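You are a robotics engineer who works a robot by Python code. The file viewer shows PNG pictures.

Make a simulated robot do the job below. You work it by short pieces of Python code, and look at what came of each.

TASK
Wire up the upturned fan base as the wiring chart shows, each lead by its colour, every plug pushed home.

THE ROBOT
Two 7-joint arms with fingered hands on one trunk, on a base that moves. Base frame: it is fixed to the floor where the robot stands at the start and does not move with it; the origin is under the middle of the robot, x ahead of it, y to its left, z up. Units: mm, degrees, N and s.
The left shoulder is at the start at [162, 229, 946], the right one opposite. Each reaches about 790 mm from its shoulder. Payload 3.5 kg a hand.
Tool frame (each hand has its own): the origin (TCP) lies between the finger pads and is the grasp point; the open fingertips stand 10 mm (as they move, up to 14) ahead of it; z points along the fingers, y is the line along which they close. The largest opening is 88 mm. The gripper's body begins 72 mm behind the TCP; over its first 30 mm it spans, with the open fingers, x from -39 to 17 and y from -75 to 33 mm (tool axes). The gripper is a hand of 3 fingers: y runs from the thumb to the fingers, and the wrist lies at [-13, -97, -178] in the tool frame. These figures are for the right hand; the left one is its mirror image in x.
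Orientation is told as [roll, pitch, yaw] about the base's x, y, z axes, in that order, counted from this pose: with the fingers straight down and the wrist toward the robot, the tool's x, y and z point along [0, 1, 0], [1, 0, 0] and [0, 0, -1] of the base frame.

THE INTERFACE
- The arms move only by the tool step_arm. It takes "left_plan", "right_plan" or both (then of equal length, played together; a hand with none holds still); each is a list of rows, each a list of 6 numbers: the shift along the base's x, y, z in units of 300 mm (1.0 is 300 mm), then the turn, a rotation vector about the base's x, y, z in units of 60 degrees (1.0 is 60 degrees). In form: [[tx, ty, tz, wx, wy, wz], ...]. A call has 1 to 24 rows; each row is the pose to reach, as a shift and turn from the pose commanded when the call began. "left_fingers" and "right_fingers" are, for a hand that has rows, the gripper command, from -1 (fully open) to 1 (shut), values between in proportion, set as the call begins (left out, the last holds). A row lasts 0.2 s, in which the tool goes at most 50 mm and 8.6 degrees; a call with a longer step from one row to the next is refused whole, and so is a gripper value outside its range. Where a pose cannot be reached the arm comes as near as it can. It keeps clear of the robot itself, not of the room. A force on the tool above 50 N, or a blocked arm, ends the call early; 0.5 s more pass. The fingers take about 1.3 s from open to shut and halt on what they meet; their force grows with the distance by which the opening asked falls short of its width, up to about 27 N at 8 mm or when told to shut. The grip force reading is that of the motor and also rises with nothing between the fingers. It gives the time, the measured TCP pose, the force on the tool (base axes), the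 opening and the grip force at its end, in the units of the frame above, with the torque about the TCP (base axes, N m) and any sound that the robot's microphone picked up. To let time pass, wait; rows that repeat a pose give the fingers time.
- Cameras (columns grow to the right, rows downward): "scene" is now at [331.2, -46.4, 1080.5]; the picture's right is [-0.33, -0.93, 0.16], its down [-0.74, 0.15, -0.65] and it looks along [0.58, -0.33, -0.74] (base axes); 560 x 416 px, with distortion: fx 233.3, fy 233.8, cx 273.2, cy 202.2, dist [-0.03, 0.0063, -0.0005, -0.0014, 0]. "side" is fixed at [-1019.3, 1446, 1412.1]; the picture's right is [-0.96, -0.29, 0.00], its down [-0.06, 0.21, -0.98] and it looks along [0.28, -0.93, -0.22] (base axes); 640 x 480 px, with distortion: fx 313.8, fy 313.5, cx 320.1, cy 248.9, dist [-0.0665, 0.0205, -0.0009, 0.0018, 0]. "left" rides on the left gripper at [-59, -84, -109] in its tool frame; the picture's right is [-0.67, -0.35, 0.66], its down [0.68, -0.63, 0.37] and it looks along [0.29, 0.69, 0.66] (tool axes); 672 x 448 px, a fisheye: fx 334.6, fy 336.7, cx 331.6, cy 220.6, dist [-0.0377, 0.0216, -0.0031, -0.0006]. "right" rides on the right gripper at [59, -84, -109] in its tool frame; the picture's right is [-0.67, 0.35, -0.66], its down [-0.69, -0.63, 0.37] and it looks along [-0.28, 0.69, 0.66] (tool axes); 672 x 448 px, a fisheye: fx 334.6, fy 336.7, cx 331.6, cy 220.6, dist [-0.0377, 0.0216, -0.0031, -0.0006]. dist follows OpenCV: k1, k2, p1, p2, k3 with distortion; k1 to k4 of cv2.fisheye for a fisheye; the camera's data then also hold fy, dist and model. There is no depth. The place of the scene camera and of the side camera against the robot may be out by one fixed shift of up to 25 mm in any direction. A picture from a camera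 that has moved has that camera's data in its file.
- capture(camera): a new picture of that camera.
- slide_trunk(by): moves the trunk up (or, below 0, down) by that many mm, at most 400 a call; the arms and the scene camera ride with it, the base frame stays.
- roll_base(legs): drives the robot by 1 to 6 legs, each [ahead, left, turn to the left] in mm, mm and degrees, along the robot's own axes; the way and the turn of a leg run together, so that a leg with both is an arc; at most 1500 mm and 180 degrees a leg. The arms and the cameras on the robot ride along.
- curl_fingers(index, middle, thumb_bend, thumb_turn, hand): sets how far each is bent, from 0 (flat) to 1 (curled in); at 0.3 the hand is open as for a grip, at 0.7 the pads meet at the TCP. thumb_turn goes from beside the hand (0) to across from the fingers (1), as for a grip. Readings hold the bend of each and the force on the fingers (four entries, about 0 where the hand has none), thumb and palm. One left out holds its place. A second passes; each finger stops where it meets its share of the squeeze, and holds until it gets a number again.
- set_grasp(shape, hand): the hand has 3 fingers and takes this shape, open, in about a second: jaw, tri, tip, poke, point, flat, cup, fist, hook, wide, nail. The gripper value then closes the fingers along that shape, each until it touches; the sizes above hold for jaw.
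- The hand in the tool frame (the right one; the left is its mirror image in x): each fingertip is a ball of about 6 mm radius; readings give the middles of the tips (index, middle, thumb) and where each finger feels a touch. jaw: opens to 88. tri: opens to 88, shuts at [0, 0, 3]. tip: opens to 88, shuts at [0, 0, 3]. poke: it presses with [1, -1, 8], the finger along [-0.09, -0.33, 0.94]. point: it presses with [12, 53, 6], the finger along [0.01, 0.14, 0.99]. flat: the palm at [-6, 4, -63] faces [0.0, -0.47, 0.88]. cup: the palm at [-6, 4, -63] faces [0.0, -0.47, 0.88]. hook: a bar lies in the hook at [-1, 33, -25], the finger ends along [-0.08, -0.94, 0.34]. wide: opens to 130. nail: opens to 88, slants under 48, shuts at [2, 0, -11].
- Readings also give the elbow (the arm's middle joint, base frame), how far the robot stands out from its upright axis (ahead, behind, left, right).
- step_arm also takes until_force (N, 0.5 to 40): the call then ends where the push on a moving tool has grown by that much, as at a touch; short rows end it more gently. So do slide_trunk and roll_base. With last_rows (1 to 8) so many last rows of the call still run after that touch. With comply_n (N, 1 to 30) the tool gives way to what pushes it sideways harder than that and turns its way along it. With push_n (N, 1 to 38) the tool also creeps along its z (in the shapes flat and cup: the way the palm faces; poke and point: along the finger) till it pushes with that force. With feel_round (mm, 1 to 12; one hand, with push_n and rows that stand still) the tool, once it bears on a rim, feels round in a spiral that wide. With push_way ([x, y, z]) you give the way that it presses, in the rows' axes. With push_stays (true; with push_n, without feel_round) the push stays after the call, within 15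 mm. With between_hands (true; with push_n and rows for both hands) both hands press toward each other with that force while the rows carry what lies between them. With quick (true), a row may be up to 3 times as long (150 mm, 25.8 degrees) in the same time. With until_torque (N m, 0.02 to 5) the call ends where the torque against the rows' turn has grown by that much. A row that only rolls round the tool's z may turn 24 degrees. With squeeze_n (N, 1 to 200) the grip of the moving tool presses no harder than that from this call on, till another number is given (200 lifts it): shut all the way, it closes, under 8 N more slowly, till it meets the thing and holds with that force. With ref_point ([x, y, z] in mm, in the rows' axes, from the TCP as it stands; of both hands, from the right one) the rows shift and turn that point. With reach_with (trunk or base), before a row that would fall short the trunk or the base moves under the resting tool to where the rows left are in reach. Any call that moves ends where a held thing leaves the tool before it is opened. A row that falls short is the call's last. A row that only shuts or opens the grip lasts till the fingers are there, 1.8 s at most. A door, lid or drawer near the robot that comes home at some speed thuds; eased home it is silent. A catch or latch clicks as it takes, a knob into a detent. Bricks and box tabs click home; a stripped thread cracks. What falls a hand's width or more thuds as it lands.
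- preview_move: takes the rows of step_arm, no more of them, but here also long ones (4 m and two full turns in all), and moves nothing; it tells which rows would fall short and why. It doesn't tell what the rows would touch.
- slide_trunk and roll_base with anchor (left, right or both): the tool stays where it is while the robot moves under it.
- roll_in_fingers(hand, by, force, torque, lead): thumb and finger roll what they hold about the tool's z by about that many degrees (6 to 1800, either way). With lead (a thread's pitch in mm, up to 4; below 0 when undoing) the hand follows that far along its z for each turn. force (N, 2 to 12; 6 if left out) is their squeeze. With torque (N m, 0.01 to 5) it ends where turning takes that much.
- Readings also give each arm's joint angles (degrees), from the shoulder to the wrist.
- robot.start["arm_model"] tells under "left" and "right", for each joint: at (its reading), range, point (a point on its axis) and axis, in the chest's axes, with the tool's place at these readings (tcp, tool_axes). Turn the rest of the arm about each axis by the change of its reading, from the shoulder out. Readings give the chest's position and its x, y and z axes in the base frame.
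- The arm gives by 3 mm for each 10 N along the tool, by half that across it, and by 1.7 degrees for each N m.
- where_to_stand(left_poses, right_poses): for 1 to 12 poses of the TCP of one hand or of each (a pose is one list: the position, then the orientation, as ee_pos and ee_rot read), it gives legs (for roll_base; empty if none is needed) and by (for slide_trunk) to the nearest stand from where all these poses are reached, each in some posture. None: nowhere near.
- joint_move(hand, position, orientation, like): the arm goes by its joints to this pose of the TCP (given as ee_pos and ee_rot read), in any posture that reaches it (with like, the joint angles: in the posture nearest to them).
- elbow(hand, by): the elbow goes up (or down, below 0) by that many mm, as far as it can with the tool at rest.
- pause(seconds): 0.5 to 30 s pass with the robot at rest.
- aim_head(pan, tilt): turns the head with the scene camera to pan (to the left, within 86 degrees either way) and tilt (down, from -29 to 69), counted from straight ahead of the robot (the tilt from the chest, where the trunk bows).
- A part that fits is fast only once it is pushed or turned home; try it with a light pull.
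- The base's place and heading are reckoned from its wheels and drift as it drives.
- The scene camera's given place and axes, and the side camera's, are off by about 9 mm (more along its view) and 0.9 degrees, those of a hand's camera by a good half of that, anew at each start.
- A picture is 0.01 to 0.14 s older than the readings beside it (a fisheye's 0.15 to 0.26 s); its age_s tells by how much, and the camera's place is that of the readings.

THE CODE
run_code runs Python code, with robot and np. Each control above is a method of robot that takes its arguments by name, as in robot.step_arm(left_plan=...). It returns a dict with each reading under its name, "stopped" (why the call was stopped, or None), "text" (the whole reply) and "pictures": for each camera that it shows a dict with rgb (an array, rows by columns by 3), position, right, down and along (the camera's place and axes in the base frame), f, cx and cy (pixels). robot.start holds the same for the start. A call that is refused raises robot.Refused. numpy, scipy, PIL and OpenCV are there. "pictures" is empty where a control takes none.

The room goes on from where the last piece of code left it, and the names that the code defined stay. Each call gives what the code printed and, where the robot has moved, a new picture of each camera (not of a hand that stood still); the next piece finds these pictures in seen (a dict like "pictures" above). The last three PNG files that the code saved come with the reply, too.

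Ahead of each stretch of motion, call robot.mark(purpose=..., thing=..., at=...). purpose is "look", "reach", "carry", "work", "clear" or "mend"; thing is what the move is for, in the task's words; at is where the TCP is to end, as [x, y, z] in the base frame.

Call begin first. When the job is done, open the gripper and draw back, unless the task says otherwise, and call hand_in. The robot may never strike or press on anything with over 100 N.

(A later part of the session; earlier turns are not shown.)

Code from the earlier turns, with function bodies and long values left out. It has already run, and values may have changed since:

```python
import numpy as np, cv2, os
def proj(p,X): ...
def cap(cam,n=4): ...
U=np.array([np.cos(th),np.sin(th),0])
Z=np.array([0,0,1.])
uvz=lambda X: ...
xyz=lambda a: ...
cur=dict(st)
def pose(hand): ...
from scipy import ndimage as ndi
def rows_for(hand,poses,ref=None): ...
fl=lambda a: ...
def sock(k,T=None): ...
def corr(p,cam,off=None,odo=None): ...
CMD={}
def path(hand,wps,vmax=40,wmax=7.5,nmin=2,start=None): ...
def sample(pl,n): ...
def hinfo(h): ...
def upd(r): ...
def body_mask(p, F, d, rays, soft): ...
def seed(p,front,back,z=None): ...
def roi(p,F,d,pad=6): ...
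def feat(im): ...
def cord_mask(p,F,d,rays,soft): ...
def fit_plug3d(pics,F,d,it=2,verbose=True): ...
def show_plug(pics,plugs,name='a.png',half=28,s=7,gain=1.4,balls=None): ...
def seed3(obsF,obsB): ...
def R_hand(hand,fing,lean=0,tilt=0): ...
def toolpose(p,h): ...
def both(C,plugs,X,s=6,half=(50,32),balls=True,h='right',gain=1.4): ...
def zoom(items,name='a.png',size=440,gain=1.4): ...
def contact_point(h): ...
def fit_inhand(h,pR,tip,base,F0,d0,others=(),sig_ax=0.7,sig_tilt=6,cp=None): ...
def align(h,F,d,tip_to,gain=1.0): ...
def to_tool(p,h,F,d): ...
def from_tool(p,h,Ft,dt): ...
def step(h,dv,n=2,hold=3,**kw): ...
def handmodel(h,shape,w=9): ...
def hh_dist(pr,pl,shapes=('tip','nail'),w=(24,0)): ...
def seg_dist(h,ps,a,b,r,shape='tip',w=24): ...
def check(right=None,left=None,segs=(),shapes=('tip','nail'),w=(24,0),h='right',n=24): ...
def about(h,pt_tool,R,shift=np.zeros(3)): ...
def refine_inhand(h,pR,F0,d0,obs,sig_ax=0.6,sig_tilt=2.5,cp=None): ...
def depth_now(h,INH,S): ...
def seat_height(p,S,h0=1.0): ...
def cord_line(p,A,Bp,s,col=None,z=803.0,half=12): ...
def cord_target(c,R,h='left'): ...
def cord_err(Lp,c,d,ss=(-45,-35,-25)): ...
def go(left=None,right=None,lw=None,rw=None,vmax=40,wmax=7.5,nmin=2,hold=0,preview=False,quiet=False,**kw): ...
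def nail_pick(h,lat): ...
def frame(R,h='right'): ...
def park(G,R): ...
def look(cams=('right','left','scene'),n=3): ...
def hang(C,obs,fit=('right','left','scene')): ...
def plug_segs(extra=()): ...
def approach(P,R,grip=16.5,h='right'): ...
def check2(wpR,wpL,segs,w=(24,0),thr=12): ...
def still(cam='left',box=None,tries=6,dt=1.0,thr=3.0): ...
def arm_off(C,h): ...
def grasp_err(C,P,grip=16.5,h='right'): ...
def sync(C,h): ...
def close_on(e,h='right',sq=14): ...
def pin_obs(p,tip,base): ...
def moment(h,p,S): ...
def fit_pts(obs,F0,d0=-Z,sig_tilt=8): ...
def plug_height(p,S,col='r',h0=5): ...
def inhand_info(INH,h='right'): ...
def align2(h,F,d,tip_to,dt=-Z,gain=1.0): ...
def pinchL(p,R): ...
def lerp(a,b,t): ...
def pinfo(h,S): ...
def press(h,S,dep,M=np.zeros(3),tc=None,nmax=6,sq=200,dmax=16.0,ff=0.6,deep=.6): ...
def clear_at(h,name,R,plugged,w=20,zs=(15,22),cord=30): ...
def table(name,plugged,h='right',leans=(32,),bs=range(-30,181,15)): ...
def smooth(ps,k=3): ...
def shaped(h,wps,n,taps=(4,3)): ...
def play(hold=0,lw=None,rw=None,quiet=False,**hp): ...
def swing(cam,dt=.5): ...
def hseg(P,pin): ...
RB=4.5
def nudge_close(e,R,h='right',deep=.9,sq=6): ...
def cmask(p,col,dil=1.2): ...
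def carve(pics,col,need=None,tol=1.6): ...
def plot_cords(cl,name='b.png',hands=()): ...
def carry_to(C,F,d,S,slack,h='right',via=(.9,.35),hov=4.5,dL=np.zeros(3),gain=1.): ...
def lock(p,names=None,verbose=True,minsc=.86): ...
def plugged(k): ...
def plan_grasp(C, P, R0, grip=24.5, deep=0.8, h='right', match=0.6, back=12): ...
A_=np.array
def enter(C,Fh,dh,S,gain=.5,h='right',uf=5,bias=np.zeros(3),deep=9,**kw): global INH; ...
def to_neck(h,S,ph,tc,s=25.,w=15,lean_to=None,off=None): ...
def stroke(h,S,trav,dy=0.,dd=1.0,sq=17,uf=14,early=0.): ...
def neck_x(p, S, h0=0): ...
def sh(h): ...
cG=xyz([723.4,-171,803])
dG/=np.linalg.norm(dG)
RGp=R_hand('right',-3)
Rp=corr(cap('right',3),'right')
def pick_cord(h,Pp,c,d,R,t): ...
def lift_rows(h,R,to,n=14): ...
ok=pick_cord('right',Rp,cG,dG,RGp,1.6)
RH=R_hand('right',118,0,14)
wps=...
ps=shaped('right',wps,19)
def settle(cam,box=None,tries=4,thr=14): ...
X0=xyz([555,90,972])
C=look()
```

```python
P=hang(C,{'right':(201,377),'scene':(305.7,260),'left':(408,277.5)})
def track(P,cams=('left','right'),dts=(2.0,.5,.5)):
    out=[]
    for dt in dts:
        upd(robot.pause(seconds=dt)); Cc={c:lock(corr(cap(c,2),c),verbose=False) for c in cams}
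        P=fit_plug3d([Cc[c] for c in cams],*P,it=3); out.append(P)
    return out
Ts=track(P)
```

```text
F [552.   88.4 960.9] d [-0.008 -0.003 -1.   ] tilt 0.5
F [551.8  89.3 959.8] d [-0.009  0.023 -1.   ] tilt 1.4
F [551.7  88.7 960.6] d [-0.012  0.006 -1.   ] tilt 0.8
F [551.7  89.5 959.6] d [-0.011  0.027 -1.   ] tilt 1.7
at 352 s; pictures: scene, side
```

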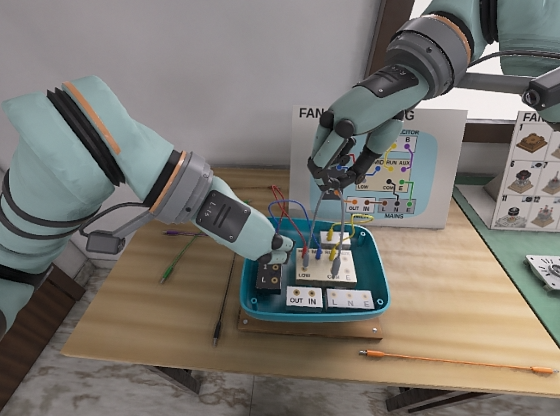

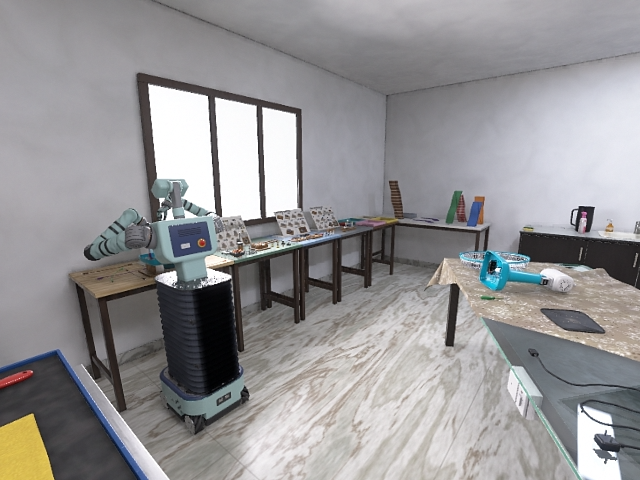

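```python
def check3(h,wp,segs,w=22,thr=12,wo=None):
    o='left' if h=='right' else 'right'; n=16; pr=sample(path(h,wp),n); po=sample(path(o,wo),n) if wo else [CMD.get(o) or pose(o)]*n
    ds=[(hh_dist(a,b,('tip','nail'),(w,0)) if h=='right' else hh_dist(b,a,('nail','tip'),(0,w))) for a,b in zip(pr,po)]; m=min(ds); print('hands',float(m[0]),m[1:])
    for nm,a,b,r_ in segs:
        ds=[seg_dist(h,x,a,b,r_,'tip',w)+(i,) for i,x in enumerate(pr)]; m=min(ds)
        if m[0]<thr: print(' ',nm,float(m[0]),m[1:],'end',float(ds[-1][0]))
def hsegs(P,Ps=None):
    s=[('hang',P[0]+P[1]*14,P[0]-P[1]*30,4.5)]
    if Ps is not None: s+=[('short',Ps[0]+Ps[1]*14,Ps[0]-Ps[1]*30,4.5),('shortc',Ps[0]-Ps[1]*30,Ps[0]-Ps[1]*80,1.5)]
    return plug_segs(s)
P=(np.mean([t[0] for t in Ts],0),-Z+(np.mean([t[1] for t in Ts],0)+Z)*.7); P=(P[0],P[1]/np.linalg.norm(P[1]))
C=look(); Ps=hang(C,{'right':(174,316),'scene':(337,265)},fit=('right','scene'))
G,RG,wp=plan_grasp(C,P,R_hand('left',-120,36),grip=17,deep=.8,h='left'); hl,y=frame(RG,'left')
wp=[(wp[-1][0]+hl*34-y*6+Z*12,RG)]+wp
check3('left',wp,hsegs(P,Ps),thr=25)
robot.mark(purpose='reach',thing='long-strand grey plug',at=list(map(float,wp[-1][0])))
go(left=wp,vmax=18,hold=2)
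C=look(('left','right'))
both(C,[P],G-Z*3,half=(50,35),h='left'); e=grasp_err(C,P,17,'left')
```

```text
lock right 8 rms 0.05 [-0.76 -0.53  1.26  0.02  0.03  0.04]
lock left 8 rms 0.10 [-0.71  0.09 -1.75 -0.03  0.05  0.04]
lock scene 9 rms 0.09 [ 0.86  0.75 -0.02 -0.05  0.06 -0.02]
F [ 503.9   59.4 1022. ] d [-0.035 -0.045 -0.998] tilt 3.3
in-hand lean 36.7 ytilt -0.2
hands 42.4 ('md0', 'wrist')
  hang 4.5 ('ix2', 15) end 4.5
  short 5.2 ('ix0', 13) end 6.2
  shortc 13.8 ('palm', 15) end 13.8
left uvz [551.1  90.  978.8] rot [35.7, 0.0, -143.2] F [-0.5  0.2  0. ] w 22.5 gf 0.0 q [ 60.  32. -32. 126. 101. -94. -19.] el [469. 444. 961.]
lock left 8 rms 0.13 [-0.67  0.09 -1.99 -0.04  0.14 -0.12]
lock right 7 rms 0.05 [-0.12 -0.89  2.05  0.08  0.04  0.02]
err lean 0.8 fingers -0.5 up -1.0 tips [-0.1 -0.1  2.8]
at 354 s; pictures: scene, left, side, a.png
```

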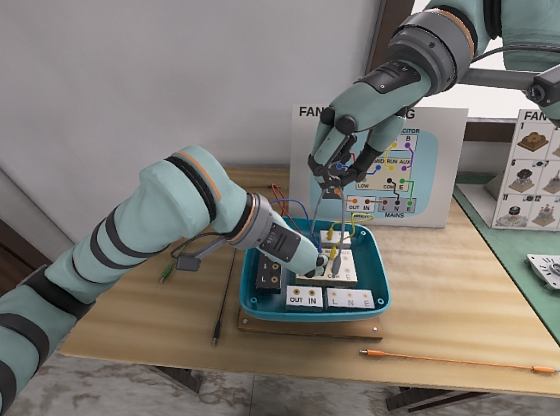

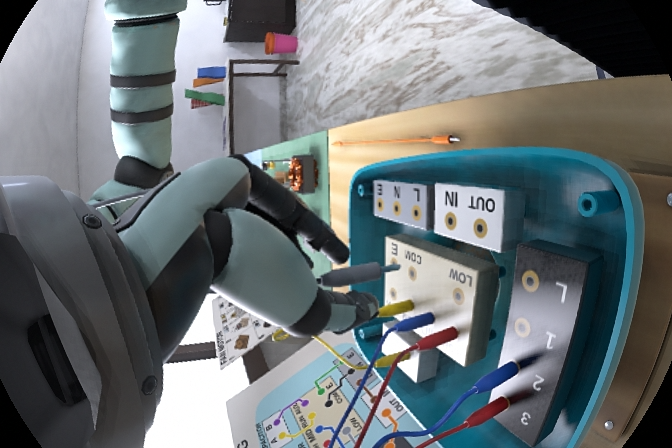

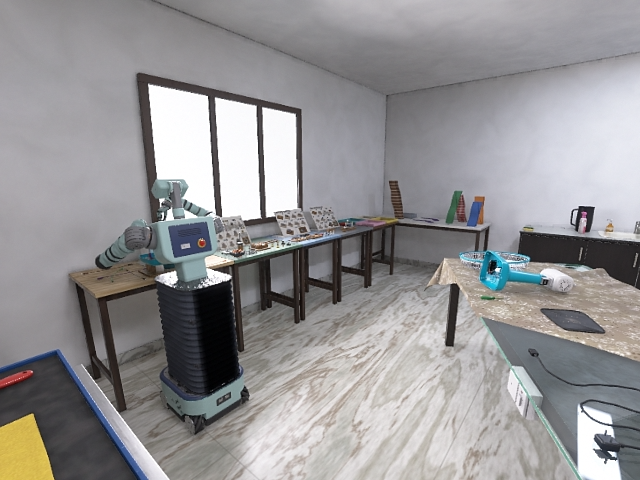

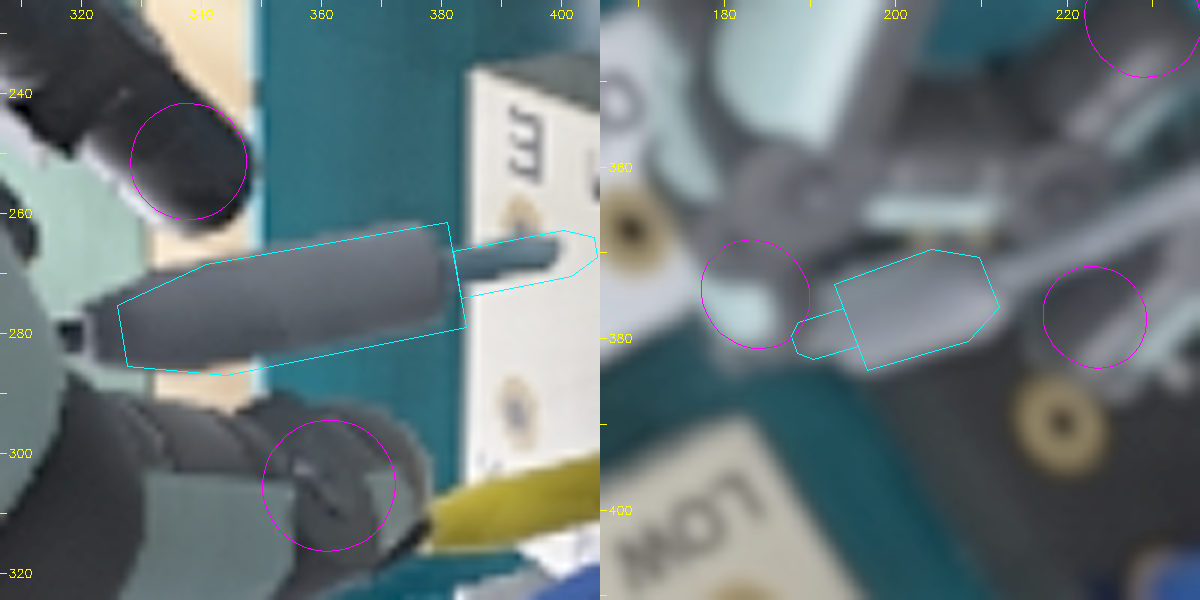

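```python
P2=fit_pts([(C['left'],-13.6,(399.5,266.5),.8),(C['left'],30,(321.5,280.5),.8),(C['left'],3,(372,271.5),.4,1),(C['left'],18,(343,277.3),.4,1),(C['right'],30,(211.3,373.5),.9),(C['right'],-13.4,(188,380.7),.9),(C['right'],10,(200,377.3),.5,1)],*P,sig_tilt=3)
e=grasp_err(C,P2,17,'left')
nudge_close(e,RG,'left',deep=.7)
C=look(('left','right'))
zoom([(C['left'],np.array([380,272]),34,[P2]),(C['right'],np.array([200,377]),22,[P2])],size=600,gain=1.3)
```

```text
chi2 1.8 F [551.9  87.8 962.4] d [-0.006 -0.002 -1.   ]
err lean 0.2 fingers 0.4 up 1.4 tips [-0.1 -0.1  2.8]
{'grip_width': 3.1, 'grip_force': 2.5, 'finger forces': [3.5, 0.1, 0.0, 0.0, 3.5, 0.0], 'fingertips': [[-1.9, 8.2, 3.9], [6.8, -2.2, -45.2], [-0.5, -10.0, 3.1]], 'touch': [[-1.8, 3.8, 3.3], None, [-1.2, -5.6, 2.7]]}
lock left 8 rms 0.13 [-1.21 -0.62 -1.74 -0.02  0.2  -0.05]
lock right 7 rms 0.05 [-0.15 -1.07  2.02  0.09  0.04  0.02]
box (346, 238) scale 8.82 at x 0
box (178, 355) scale 13.64 at x 600
at 356 s; pictures: scene, left, side, a.png
```

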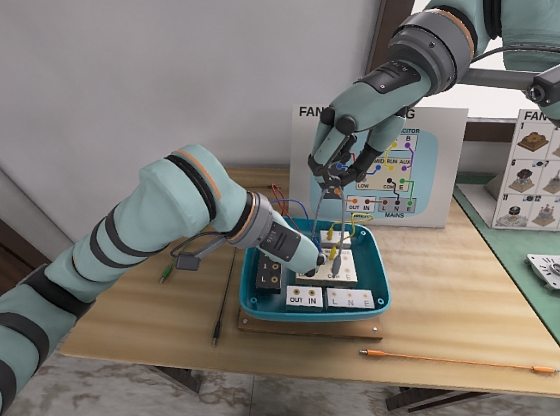

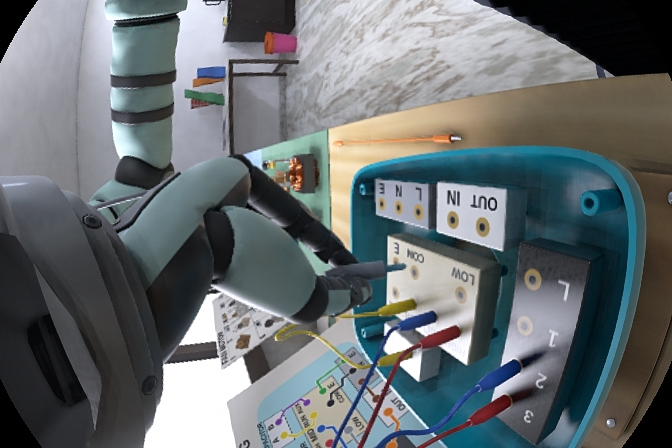

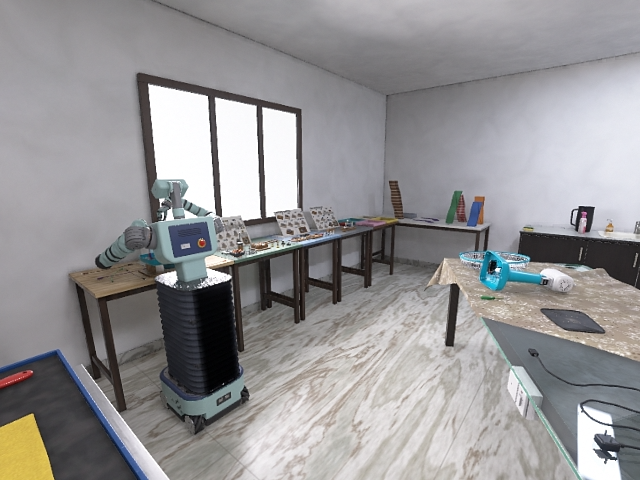

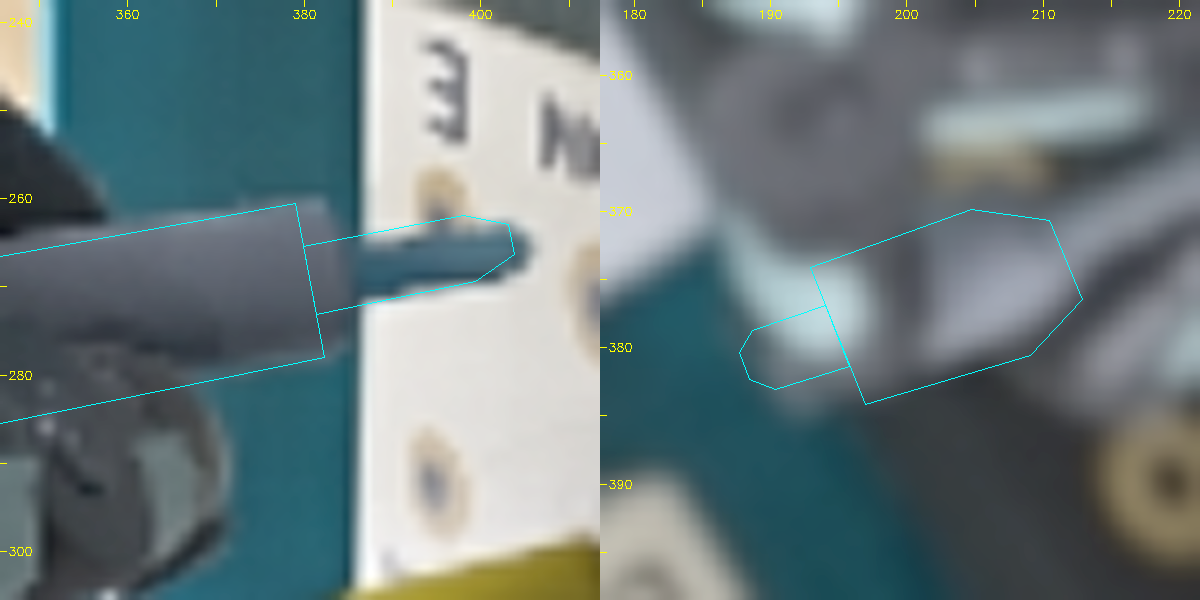

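```python
F,d=refine_inhand('left',C['left'],*P2,pin_obs(C['left'],(405.6,265.8),(387,268.4))+[(C['left'],4,A_([373,269.9]),.4,1),(C['right'],30,A_([211.3,373.8]),1.0)],sig_tilt=3,sig_ax=1.2)
INH=to_tool(C['left'],'left',F,d); inhand_info(INH,'left'); S_=sock('LOW')
wpI,wpH=carry_to(C,F,d,S_,28,h='left',via=(.85,.5))
robot.mark(purpose='carry',thing='grey plug to motor socket LOW',at=list(map(float,wpI[-1][0])))
go(left=wpI,right=wpH,vmax=14,hold=2,squeeze_n=8.5); hinfo('left')
C=look(('left','right'),n=4)
Fh,dh=from_tool(C['left'],'left',*INH); print(uvz(Fh+14*dh-S_),uvz(dh))
zoom([(C['left'],Fh-Z*5,24,[]),(C['left'],Fh-Z*5,24,[(Fh,dh)]),(C['right'],Fh+Z*4,20,[(Fh,dh)])],gain=1.3)
```

```text
chi2 10.4 tip [551.56  89.76 948.05] sd [0.51 1.22 0.81] d [ 0.01   0.047 -0.999] tilt 2.8 grip at 17.0
grip at 17.8, inside by 1.4, toward index 0.5, lean 36.6, ytilt -2.5
move [ 29.3  -2.5 -41.9] strand now 155 seated 145
 hands (np.float64(28.7), 'md0', 'wrist') [('HIGH', 13.1, 'th2')]
 hands (np.float64(39.7), 'md0', 'wrist') [('HIGH', 10.8, 'th2')]
left uvz [580.5  87.8 937.2] rot [36.4, -2.6, -142.9] F [-0.7  0.6 -0.1] w 4.6 gf 3.8 q [ 53.  29. -31. 120.  96. -90. -31.] el [443. 440. 923.]
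right uvz [ 559.    74.9 1062.7] rot [-0.3, -13.8, 95.1] F [-0.2  0.3  0. ] w 0.0 gf 8.9 q [ 81.  48. -39. 101. 154. -98. -16.] el [ 498. -265. 1090.]
{'grip_width': 4.6, 'grip_force': 3.8, 'finger forces': [3.7, 0.1, 0.0, 0.1, 3.9, 0.0], 'fingertips': [[-0.6, 8.2, 4.0], [7.0, -3.1, -46.0], [0.1, -10.3, 2.5]], 'touch': [[-1.1, 3.2, 2.8], None, [-0.3, -5.1, 2.3]]}
lock left 7 rms 0.18 [-1.74 -0.5  -1.95 -0.12  0.06  0.02]
lock right 8 rms 0.04 [-0.06 -1.52  0.85  0.08  0.01  0.  ]
[-1.04162801  0.82473161  3.85039321] [-1.36439766e-04  1.16662114e-03 -9.99999310e-01]
box (367, 243) scale 9.17 at x 0
box (367, 243) scale 9.17 at x 440
box (192, 351) scale 11.0 at x 880
at 359 s; pictures: scene, right, left, side, a.png
```

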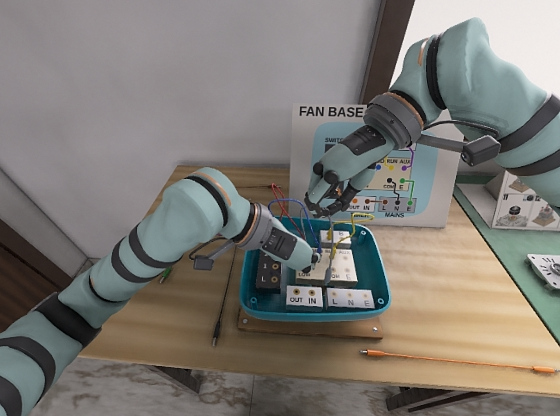

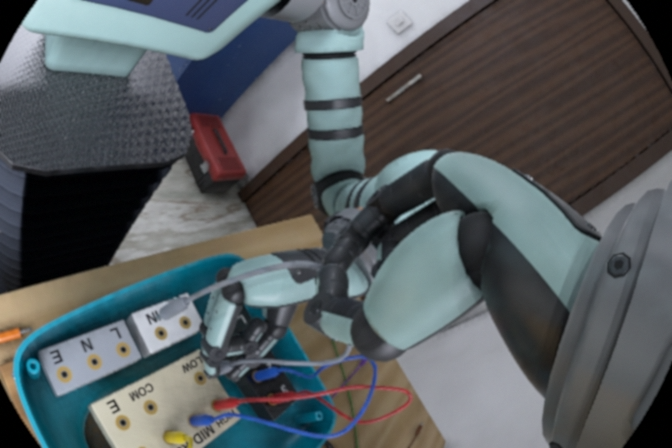

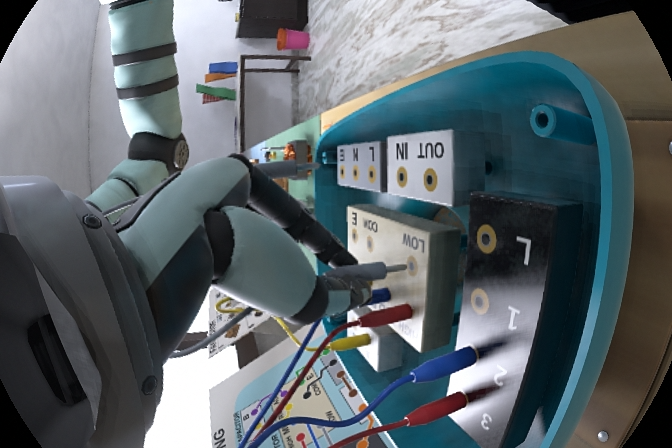

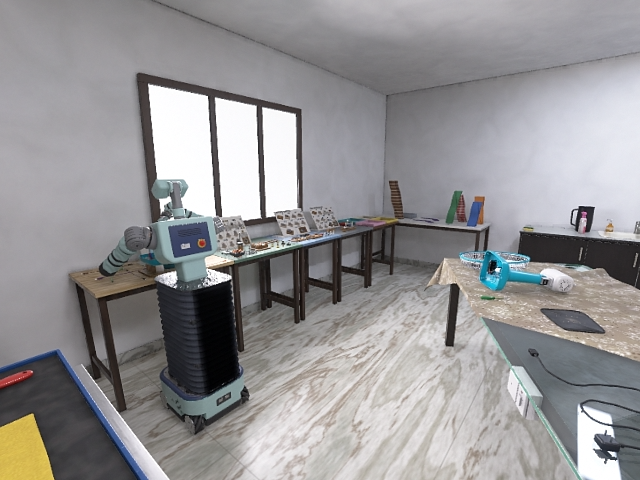

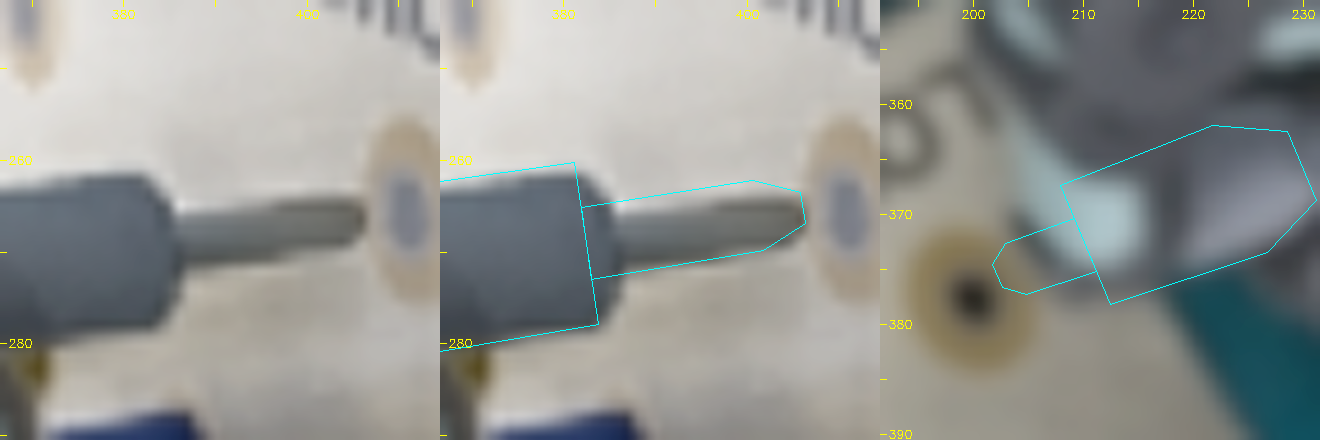

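```python
C=look(('left','right','scene'),n=8)
zoom([(C['right'],np.array([207,373]),13,[]),(C['right'],np.array([222,368]),15,[(Fh,dh)]),(C['scene'],S_+Z*12,11,[(Fh,dh)])],size=520,gain=1.5)
print(proj(C['right'],S_),proj(C['right'],S_+Z*4))
```

```text
lock left 7 rms 0.16 [-1.78 -0.48 -2.01 -0.12  0.07  0.01]
lock right 8 rms 0.04 [-0.06 -1.52  0.85  0.08  0.01  0.  ]
lock scene 9 rms 0.09 [ 0.96  0.64  0.17 -0.06  0.05 -0.05]
box (194, 360) scale 20.0 at x 0
box (207, 353) scale 17.33 at x 520
box (293, 253) scale 23.64 at x 1040
[200.06862231 377.84754932] [202.22366384 377.11048807]
at 359 s; pictures: a.png
```

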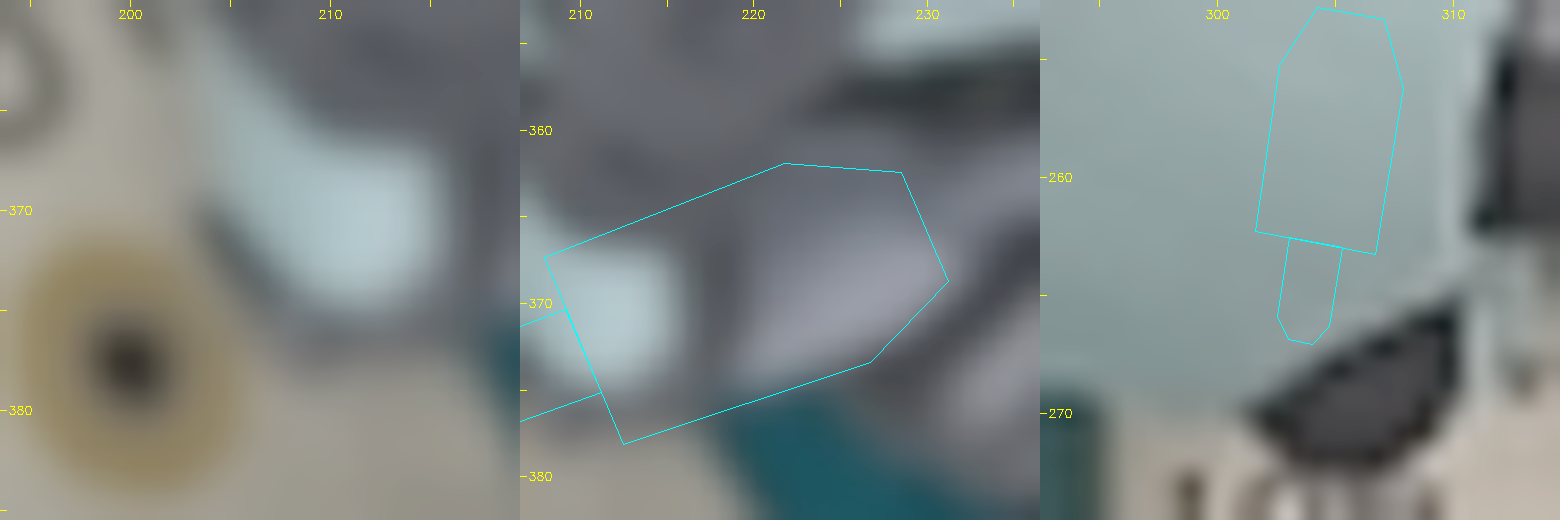

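```python
zoom([(C['left'],np.array([345,274]),26,[]),(C['left'],np.array([345,274]),26,[(Fh,dh)]),(C['left'],np.array([392,268]),22,[])],size=520,gain=1.6)
for s in (30,22,0,-13.6): print(s,proj(C['left'],Fh-dh*s).round(1))
```

```text
box (319, 248) scale 10.0 at x 0
box (319, 248) scale 10.0 at x 520
box (370, 246) scale 11.82 at x 1040
30 [325.8 277.5]
22 [341.7 275.2]
0 [382.5 269. ]
-13.6 [405.5 265.2]
at 359 s; pictures: a.png
```

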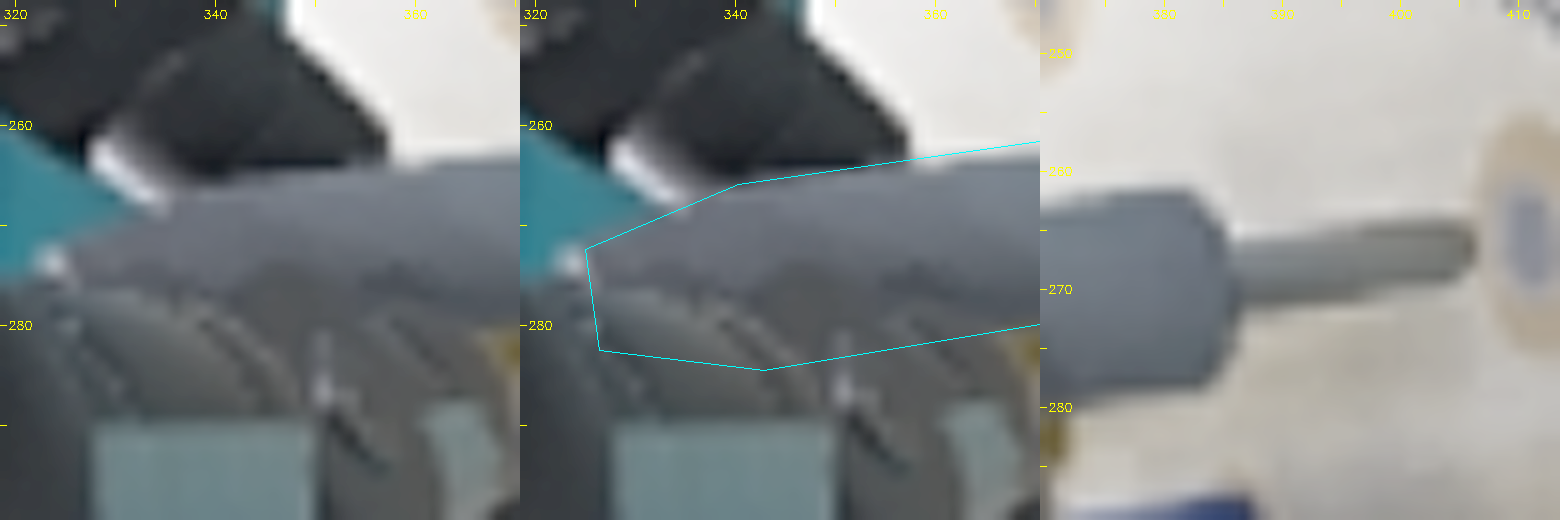

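```python
Fh,dh=refine_inhand('left',C['left'],Fh,dh,[(C['left'],-13.6,A_([406.4,266.7]),.5),(C['left'],-3,A_([388,268.6]),.35,1),(C['left'],4,A_([375,270.5]),.35,1),(C['left'],0,A_([382.6,269.7]),.6),(C['left'],30,A_([324.5,277.2]),.7),(C['right'],30,A_([230,365.3]),.9),(C['right'],22,A_([224,367.6]),.6,1),(C['right'],-13.6,A_([205.8,374.2]),1.3)],sig_tilt=4,sig_ax=1.2)
print(uvz(Fh+14*dh-S_)); inhand_info(to_tool(C['left'],'left',Fh,dh),'left')
robot.mark(purpose='work',thing='grey plug into motor socket LOW',at=list(map(float,pose('left')[0]-Z*19)))
p,dep,M,ph,tc=enter(C,Fh,dh,S_,h='left',gain=.7,uf=4.5,deep=8.5,left_fingers=1,squeeze_n=8)
zoom([(p,S_+Z*10,30,[]),(p,S_+Z*10,30,[from_tool(p,'left',*INH)])],gain=1.3)
```

```text
chi2 11.2 tip [579.34  88.32 906.09] sd [0.27 0.57 0.26] d [-0.     0.052 -0.999] tilt 3.0 grip at 17.2
[-1.17140107  2.74329683  4.47491678]
grip at 17.3, inside by 1.6, toward index 0.3, lean 38.1, ytilt -5.0
left uvz [581.2  85.6 924.7] rot [37.5, -4.3, -143.1] F [0.3 0.  2.1] w 3.2 gf 7.9 q [ 49.  27. -30. 119.  94. -89. -36.] el [432. 440. 908.]
{'grip_width': 3.2, 'grip_force': 7.9, 'finger forces': [7.1, 0.1, 0.1, 0.1, 6.7, 0.0], 'fingertips': [[-0.6, 8.2, 4.0], [6.9, -2.2, -47.9], [0.6, -8.1, 1.8]], 'touch': [[-2.2, 3.9, 3.4], None, [-1.2, -4.5, 1.6]]}
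   depth 7.8 ph 7.4 TC deep 2.3 y -0.9 | tips deep 2.4 y -0.9 z 23.9 dz 1.3 | F deep 0.3 y -0.2 | M deep -17 y -21
box (345, 238) scale 7.33 at x 0
box (345, 238) scale 7.33 at x 440
at 361 s; pictures: scene, left, side, a.png
```

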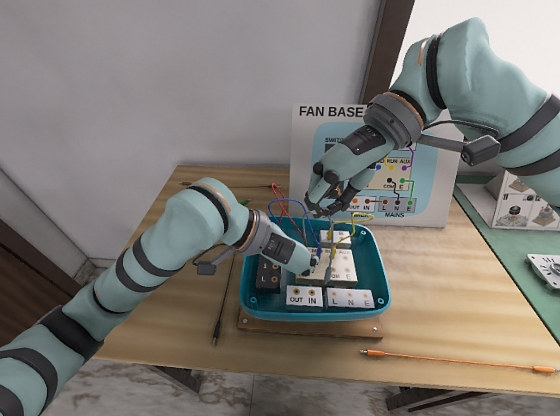

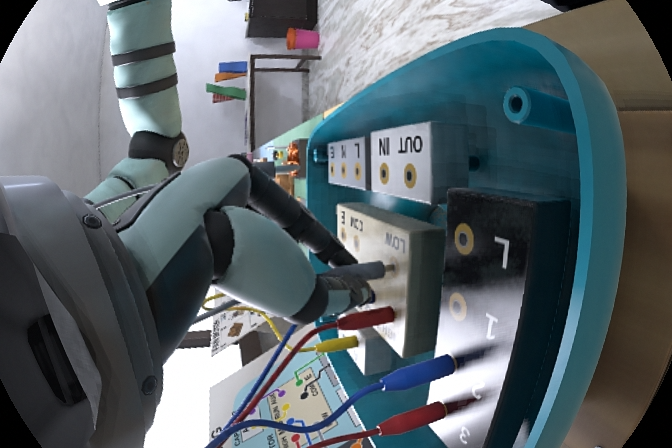

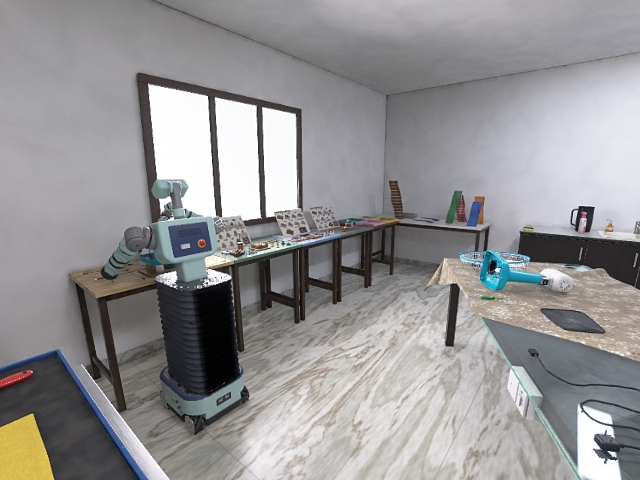

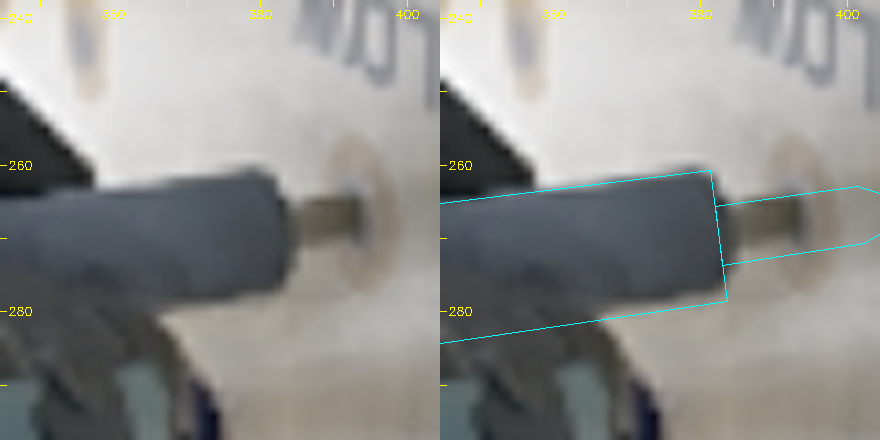

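```python
import inspect
print(ph,tc,uvz(S_))
robot.mark(purpose='work',thing='grey lead plug into LOW',at=fl(S_+Z*26))
C=to_neck('left',S_,7.0,tc)
both(C,[(S_+Z*7,-Z)],S_+Z*24,h='left',half=(55,32))
```

```text
7.4 [ 2.16022831 -1.30340847 23.50879097] [580.50691249  85.57768734 901.61394321]
left uvz [581.3  83.2 933.7] rot [37.5, -4.2, -143.0] F [ 0.1 -0.4  0.4] w 17.3 gf 0.0 q [ 51.  27. -30. 120.  95. -90. -34.] el [437. 435. 912.]
lock left 8 rms 0.19 [-2.14  0.17 -1.02 -0.11  0.06  0.02]
lock right 6 rms 0.04 [-0.07 -1.52  0.76  0.07  0.01  0.01]
err lean 2.2 fingers -2.0 up 0.2 tips [ 0.1 -0.3  2. ]
at 363 s; pictures: scene, left, side, a.png
```

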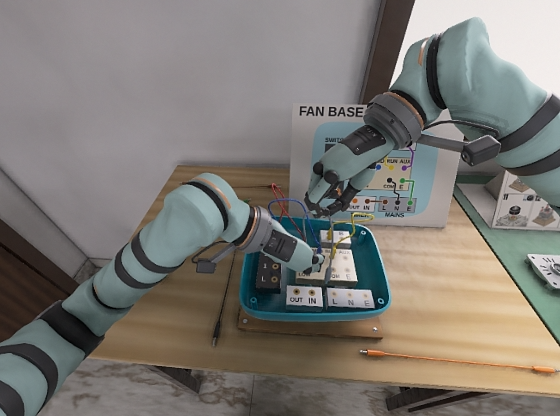

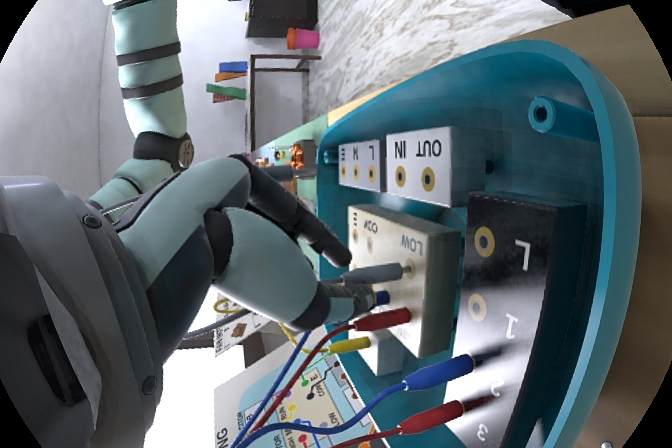

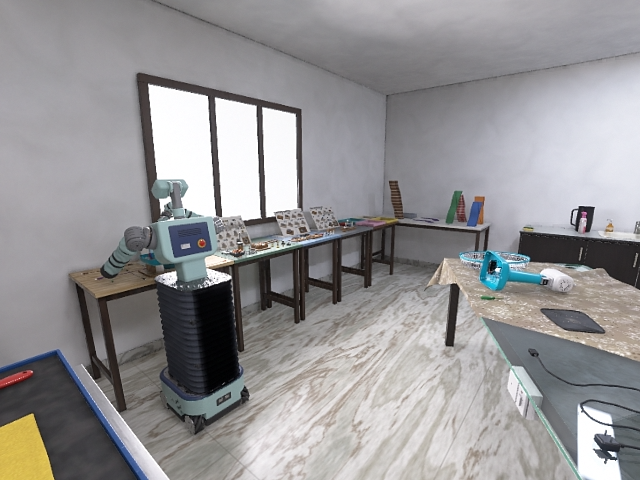

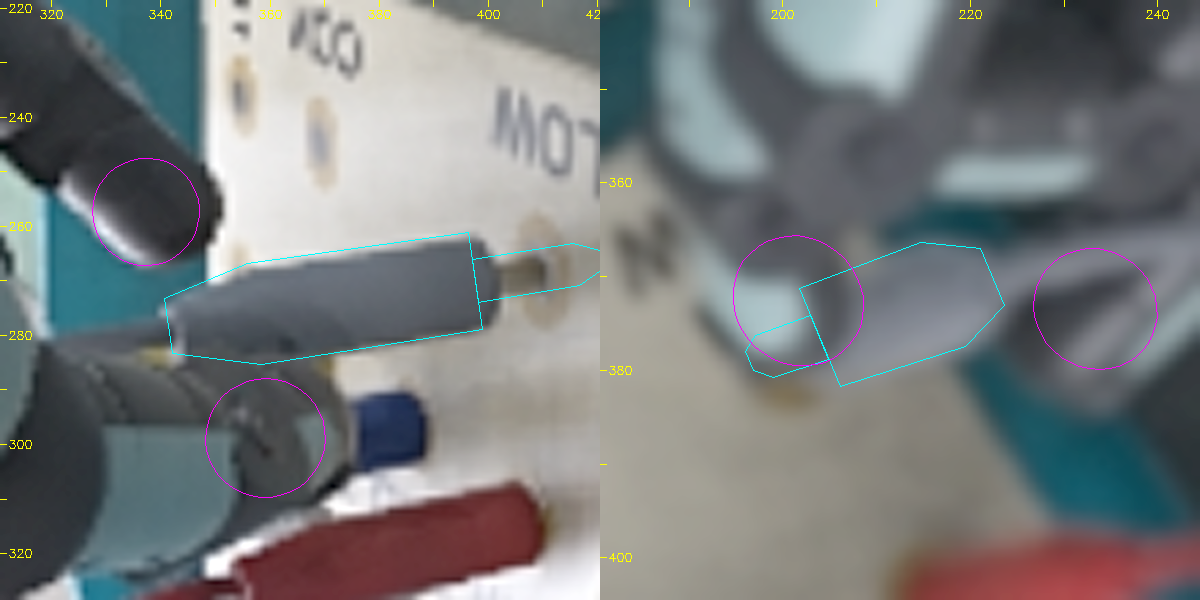

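```python
e=grasp_err(C,(S_+Z*7,-Z),25,'left'); Rn=pose('left')[1]; hl,y=frame(Rn,'left')
nudge_close(e+y*.5,Rn,'left',deep=.9)
p,dep,M,ph2,tc=pinfo('left',S_)
zoom([(p,S_+Z*20,50,[(S_+Z*7,-Z)])],size=600)
```

```text
err lean 2.2 fingers -2.0 up 0.2 tips [ 0.1 -0.3  2. ]
{'grip_width': 6.5, 'grip_force': 6.7, 'finger forces': [5.1, 0.0, 0.1, 0.0, 5.0, 0.0], 'fingertips': [[0.3, 7.7, 3.6], [7.2, -2.8, -42.7], [0.2, -8.3, 1.8]], 'touch': [[-0.6, 4.1, 3.3], None, [-1.0, -4.3, 3.5]]}
   depth -1.0 ph 7.1 TC deep 0.7 y -0.5 | tips deep 0.8 y -0.9 z 33.0 dz 0.2 | F deep -0.1 y 0.3 | M deep 29 y 37
box (322, 221) scale 6.0 at x 0
at 365 s; pictures: scene, left, side, a.png
```

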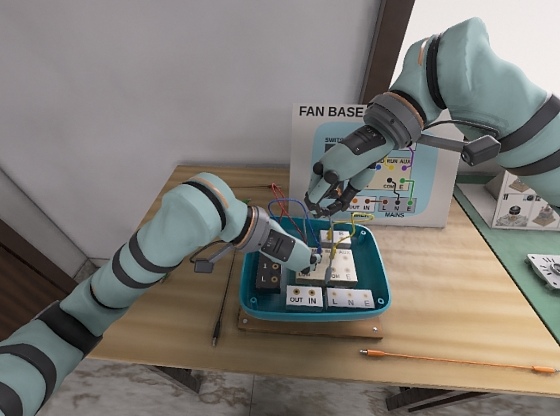

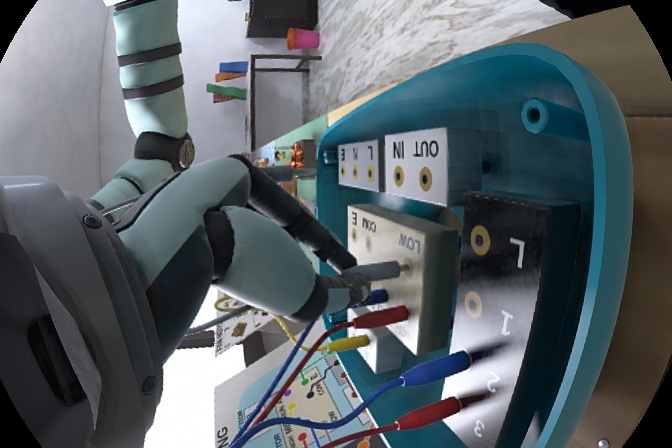

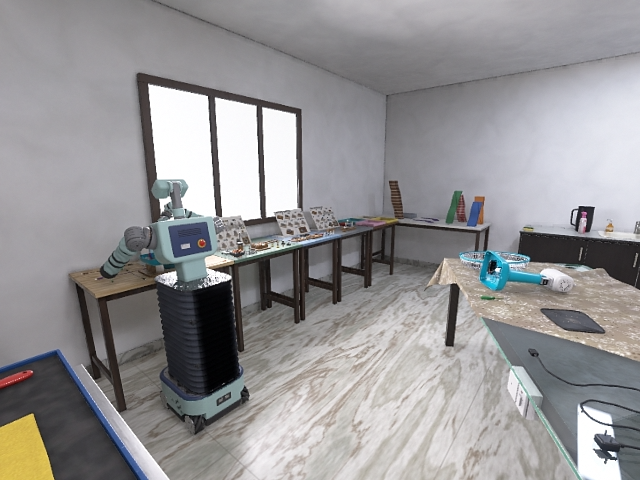

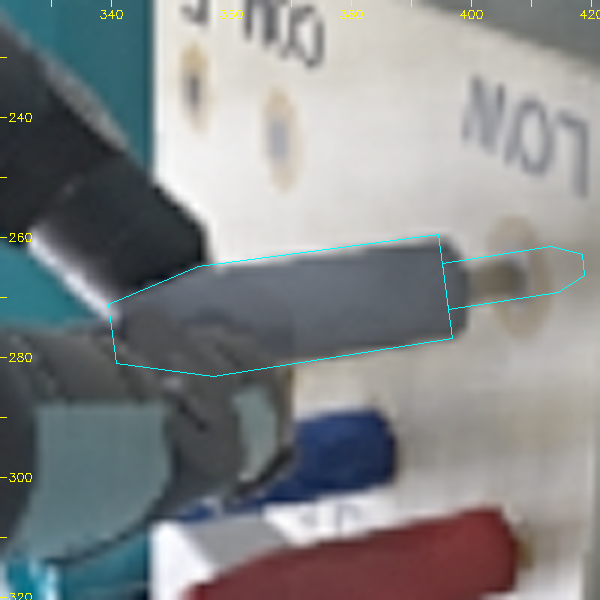

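```python
p,dep,M,ph2,tc=stroke('left',S_,14.0,dy=0,dd=.5,early=0.1,sq=17,uf=13)
print(plug_height(p,S_,h0=3))
zoom([(p,S_+Z*15,50,[(S_,-Z)]),(p,S_+Z*3,22,[])],size=600)
```

```text
stopped in row 5 (left hand): the force  [579.8  87.2 927. ] F [ 0.3 -1.   4.4] [15.5, 0.0, 0.0, 0.0, 14.7, 0.0] [[-1.6, 4.2, 2.0], None, [0.0, -2.8, 2.7]] 366.7
   depth 6.3 ph 2.4 TC deep -0.1 y -0.7 | tips deep -0.3 y -0.6 z 25.8 dz 1.2 | F deep 0.7 y 0.7 | M deep 25 y 34
1.8
box (317, 223) scale 6.0 at x 0
box (367, 247) scale 13.64 at x 600
at 367 s; pictures: scene, left, side, a.png
```

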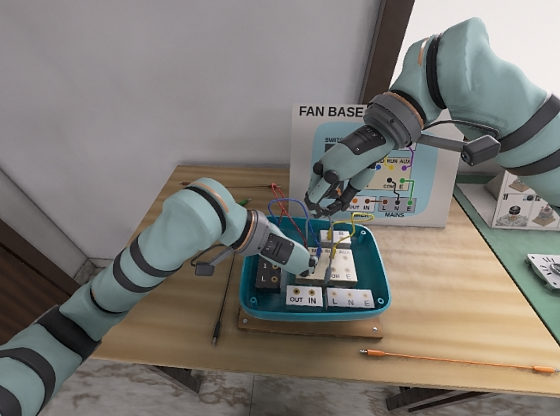

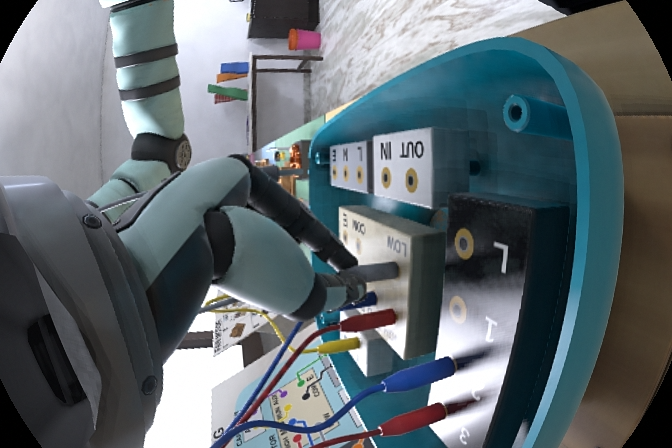

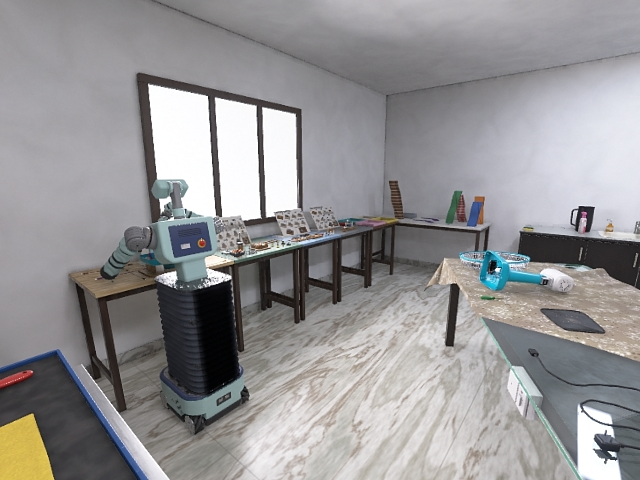

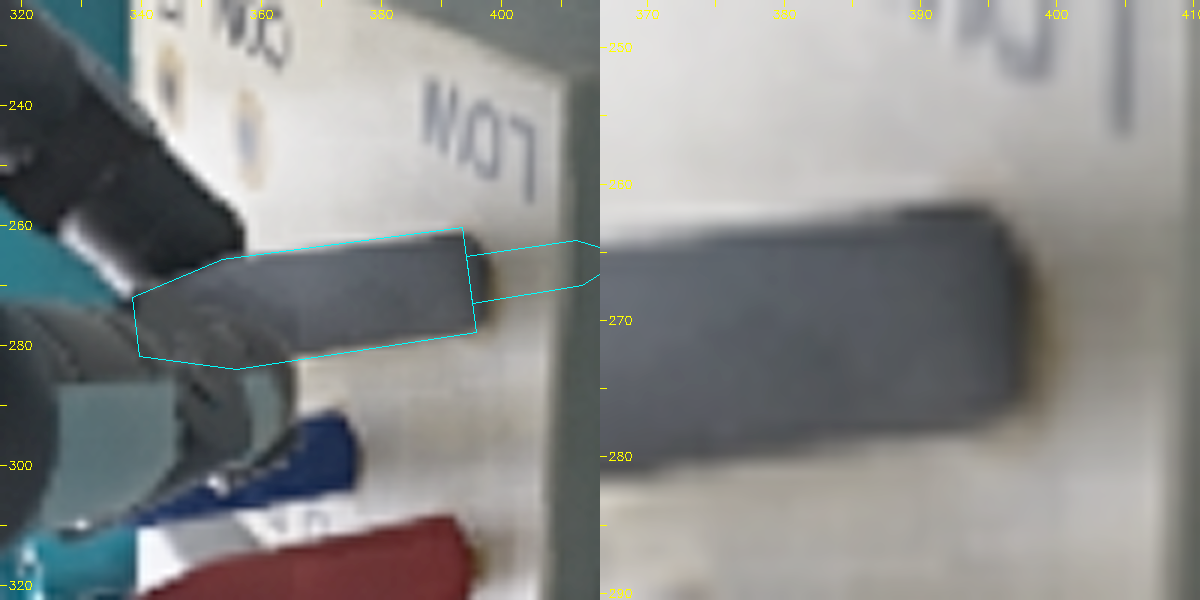

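```python
def prof(p,S,hs=np.arange(-3,4.1,.5)):
    c=p['position']-S; c[2]=0; c/=np.linalg.norm(c)
    uv=proj(p,np.array([S+c*RB+Z*h for h in hs]))
    im=np.stack([ndi.map_coordinates(p['rgb'][...,k].astype(float),[uv[:,1],uv[:,0]],order=1) for k in range(3)],-1)
    print([(float(h),tuple(int(v) for v in x_)) for h,x_ in zip(hs,im)])
prof(p,S_); prof(p,sock('HIGH'))
C=look(('left','right','scene'))
zoom([(C['right'],xyz([531,58,967]),40,[]),(C['scene'],xyz([531,58,967]),30,[]),(C['left'],xyz([531,58,967]),70,[])])
print(uvz(pose('right')[0]))
```

```text
[(-3.0, (100, 96, 87)), (-2.5, (98, 94, 85)), (-2.0, (96, 93, 83)), (-1.5, (93, 89, 78)), (-1.0, (88, 82, 69)), (-0.5, (76, 69, 55)), (0.0, (57, 51, 40)), (0.5, (39, 36, 30)), (1.0, (30, 30, 29)), (1.5, (34, 36, 38)), (2.0, (38, 41, 44)), (2.5, (41, 44, 47)), (3.0, (44, 48, 50)), (3.5, (48, 51, 54)), (4.0, (50, 54, 58))]
[(-3.0, (107, 97, 88)), (-2.5, (103, 92, 82)), (-2.0, (100, 89, 79)), (-1.5, (97, 87, 76)), (-1.0, (92, 81, 67)), (-0.5, (86, 73, 57)), (0.0, (82, 65, 50)), (0.5, (65, 43, 31)), (1.0, (54, 24, 17)), (1.5, (56, 17, 14)), (2.0, (64, 19, 19)), (2.5, (71, 22, 23)), (3.0, (75, 24, 25)), (3.5, (77, 25, 26)), (4.0, (77, 25, 26))]
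lock left 7 rms 0.16 [-1.17  0.17 -0.91 -0.06  0.13  0.06]
lock right 7 rms 0.03 [-0.22 -0.86  1.05  0.06  0.    0.01]
lock scene 8 rms 0.10 [ 0.97  0.71  0.26 -0.05  0.06 -0.03]
box (134, 268) scale 5.5 at x 0
box (296, 244) scale 7.33 at x 440
box (184, 103) scale 3.14 at x 880
[ 558.76166893   74.87801634 1062.9       ]
at 367 s; pictures: a.png
```

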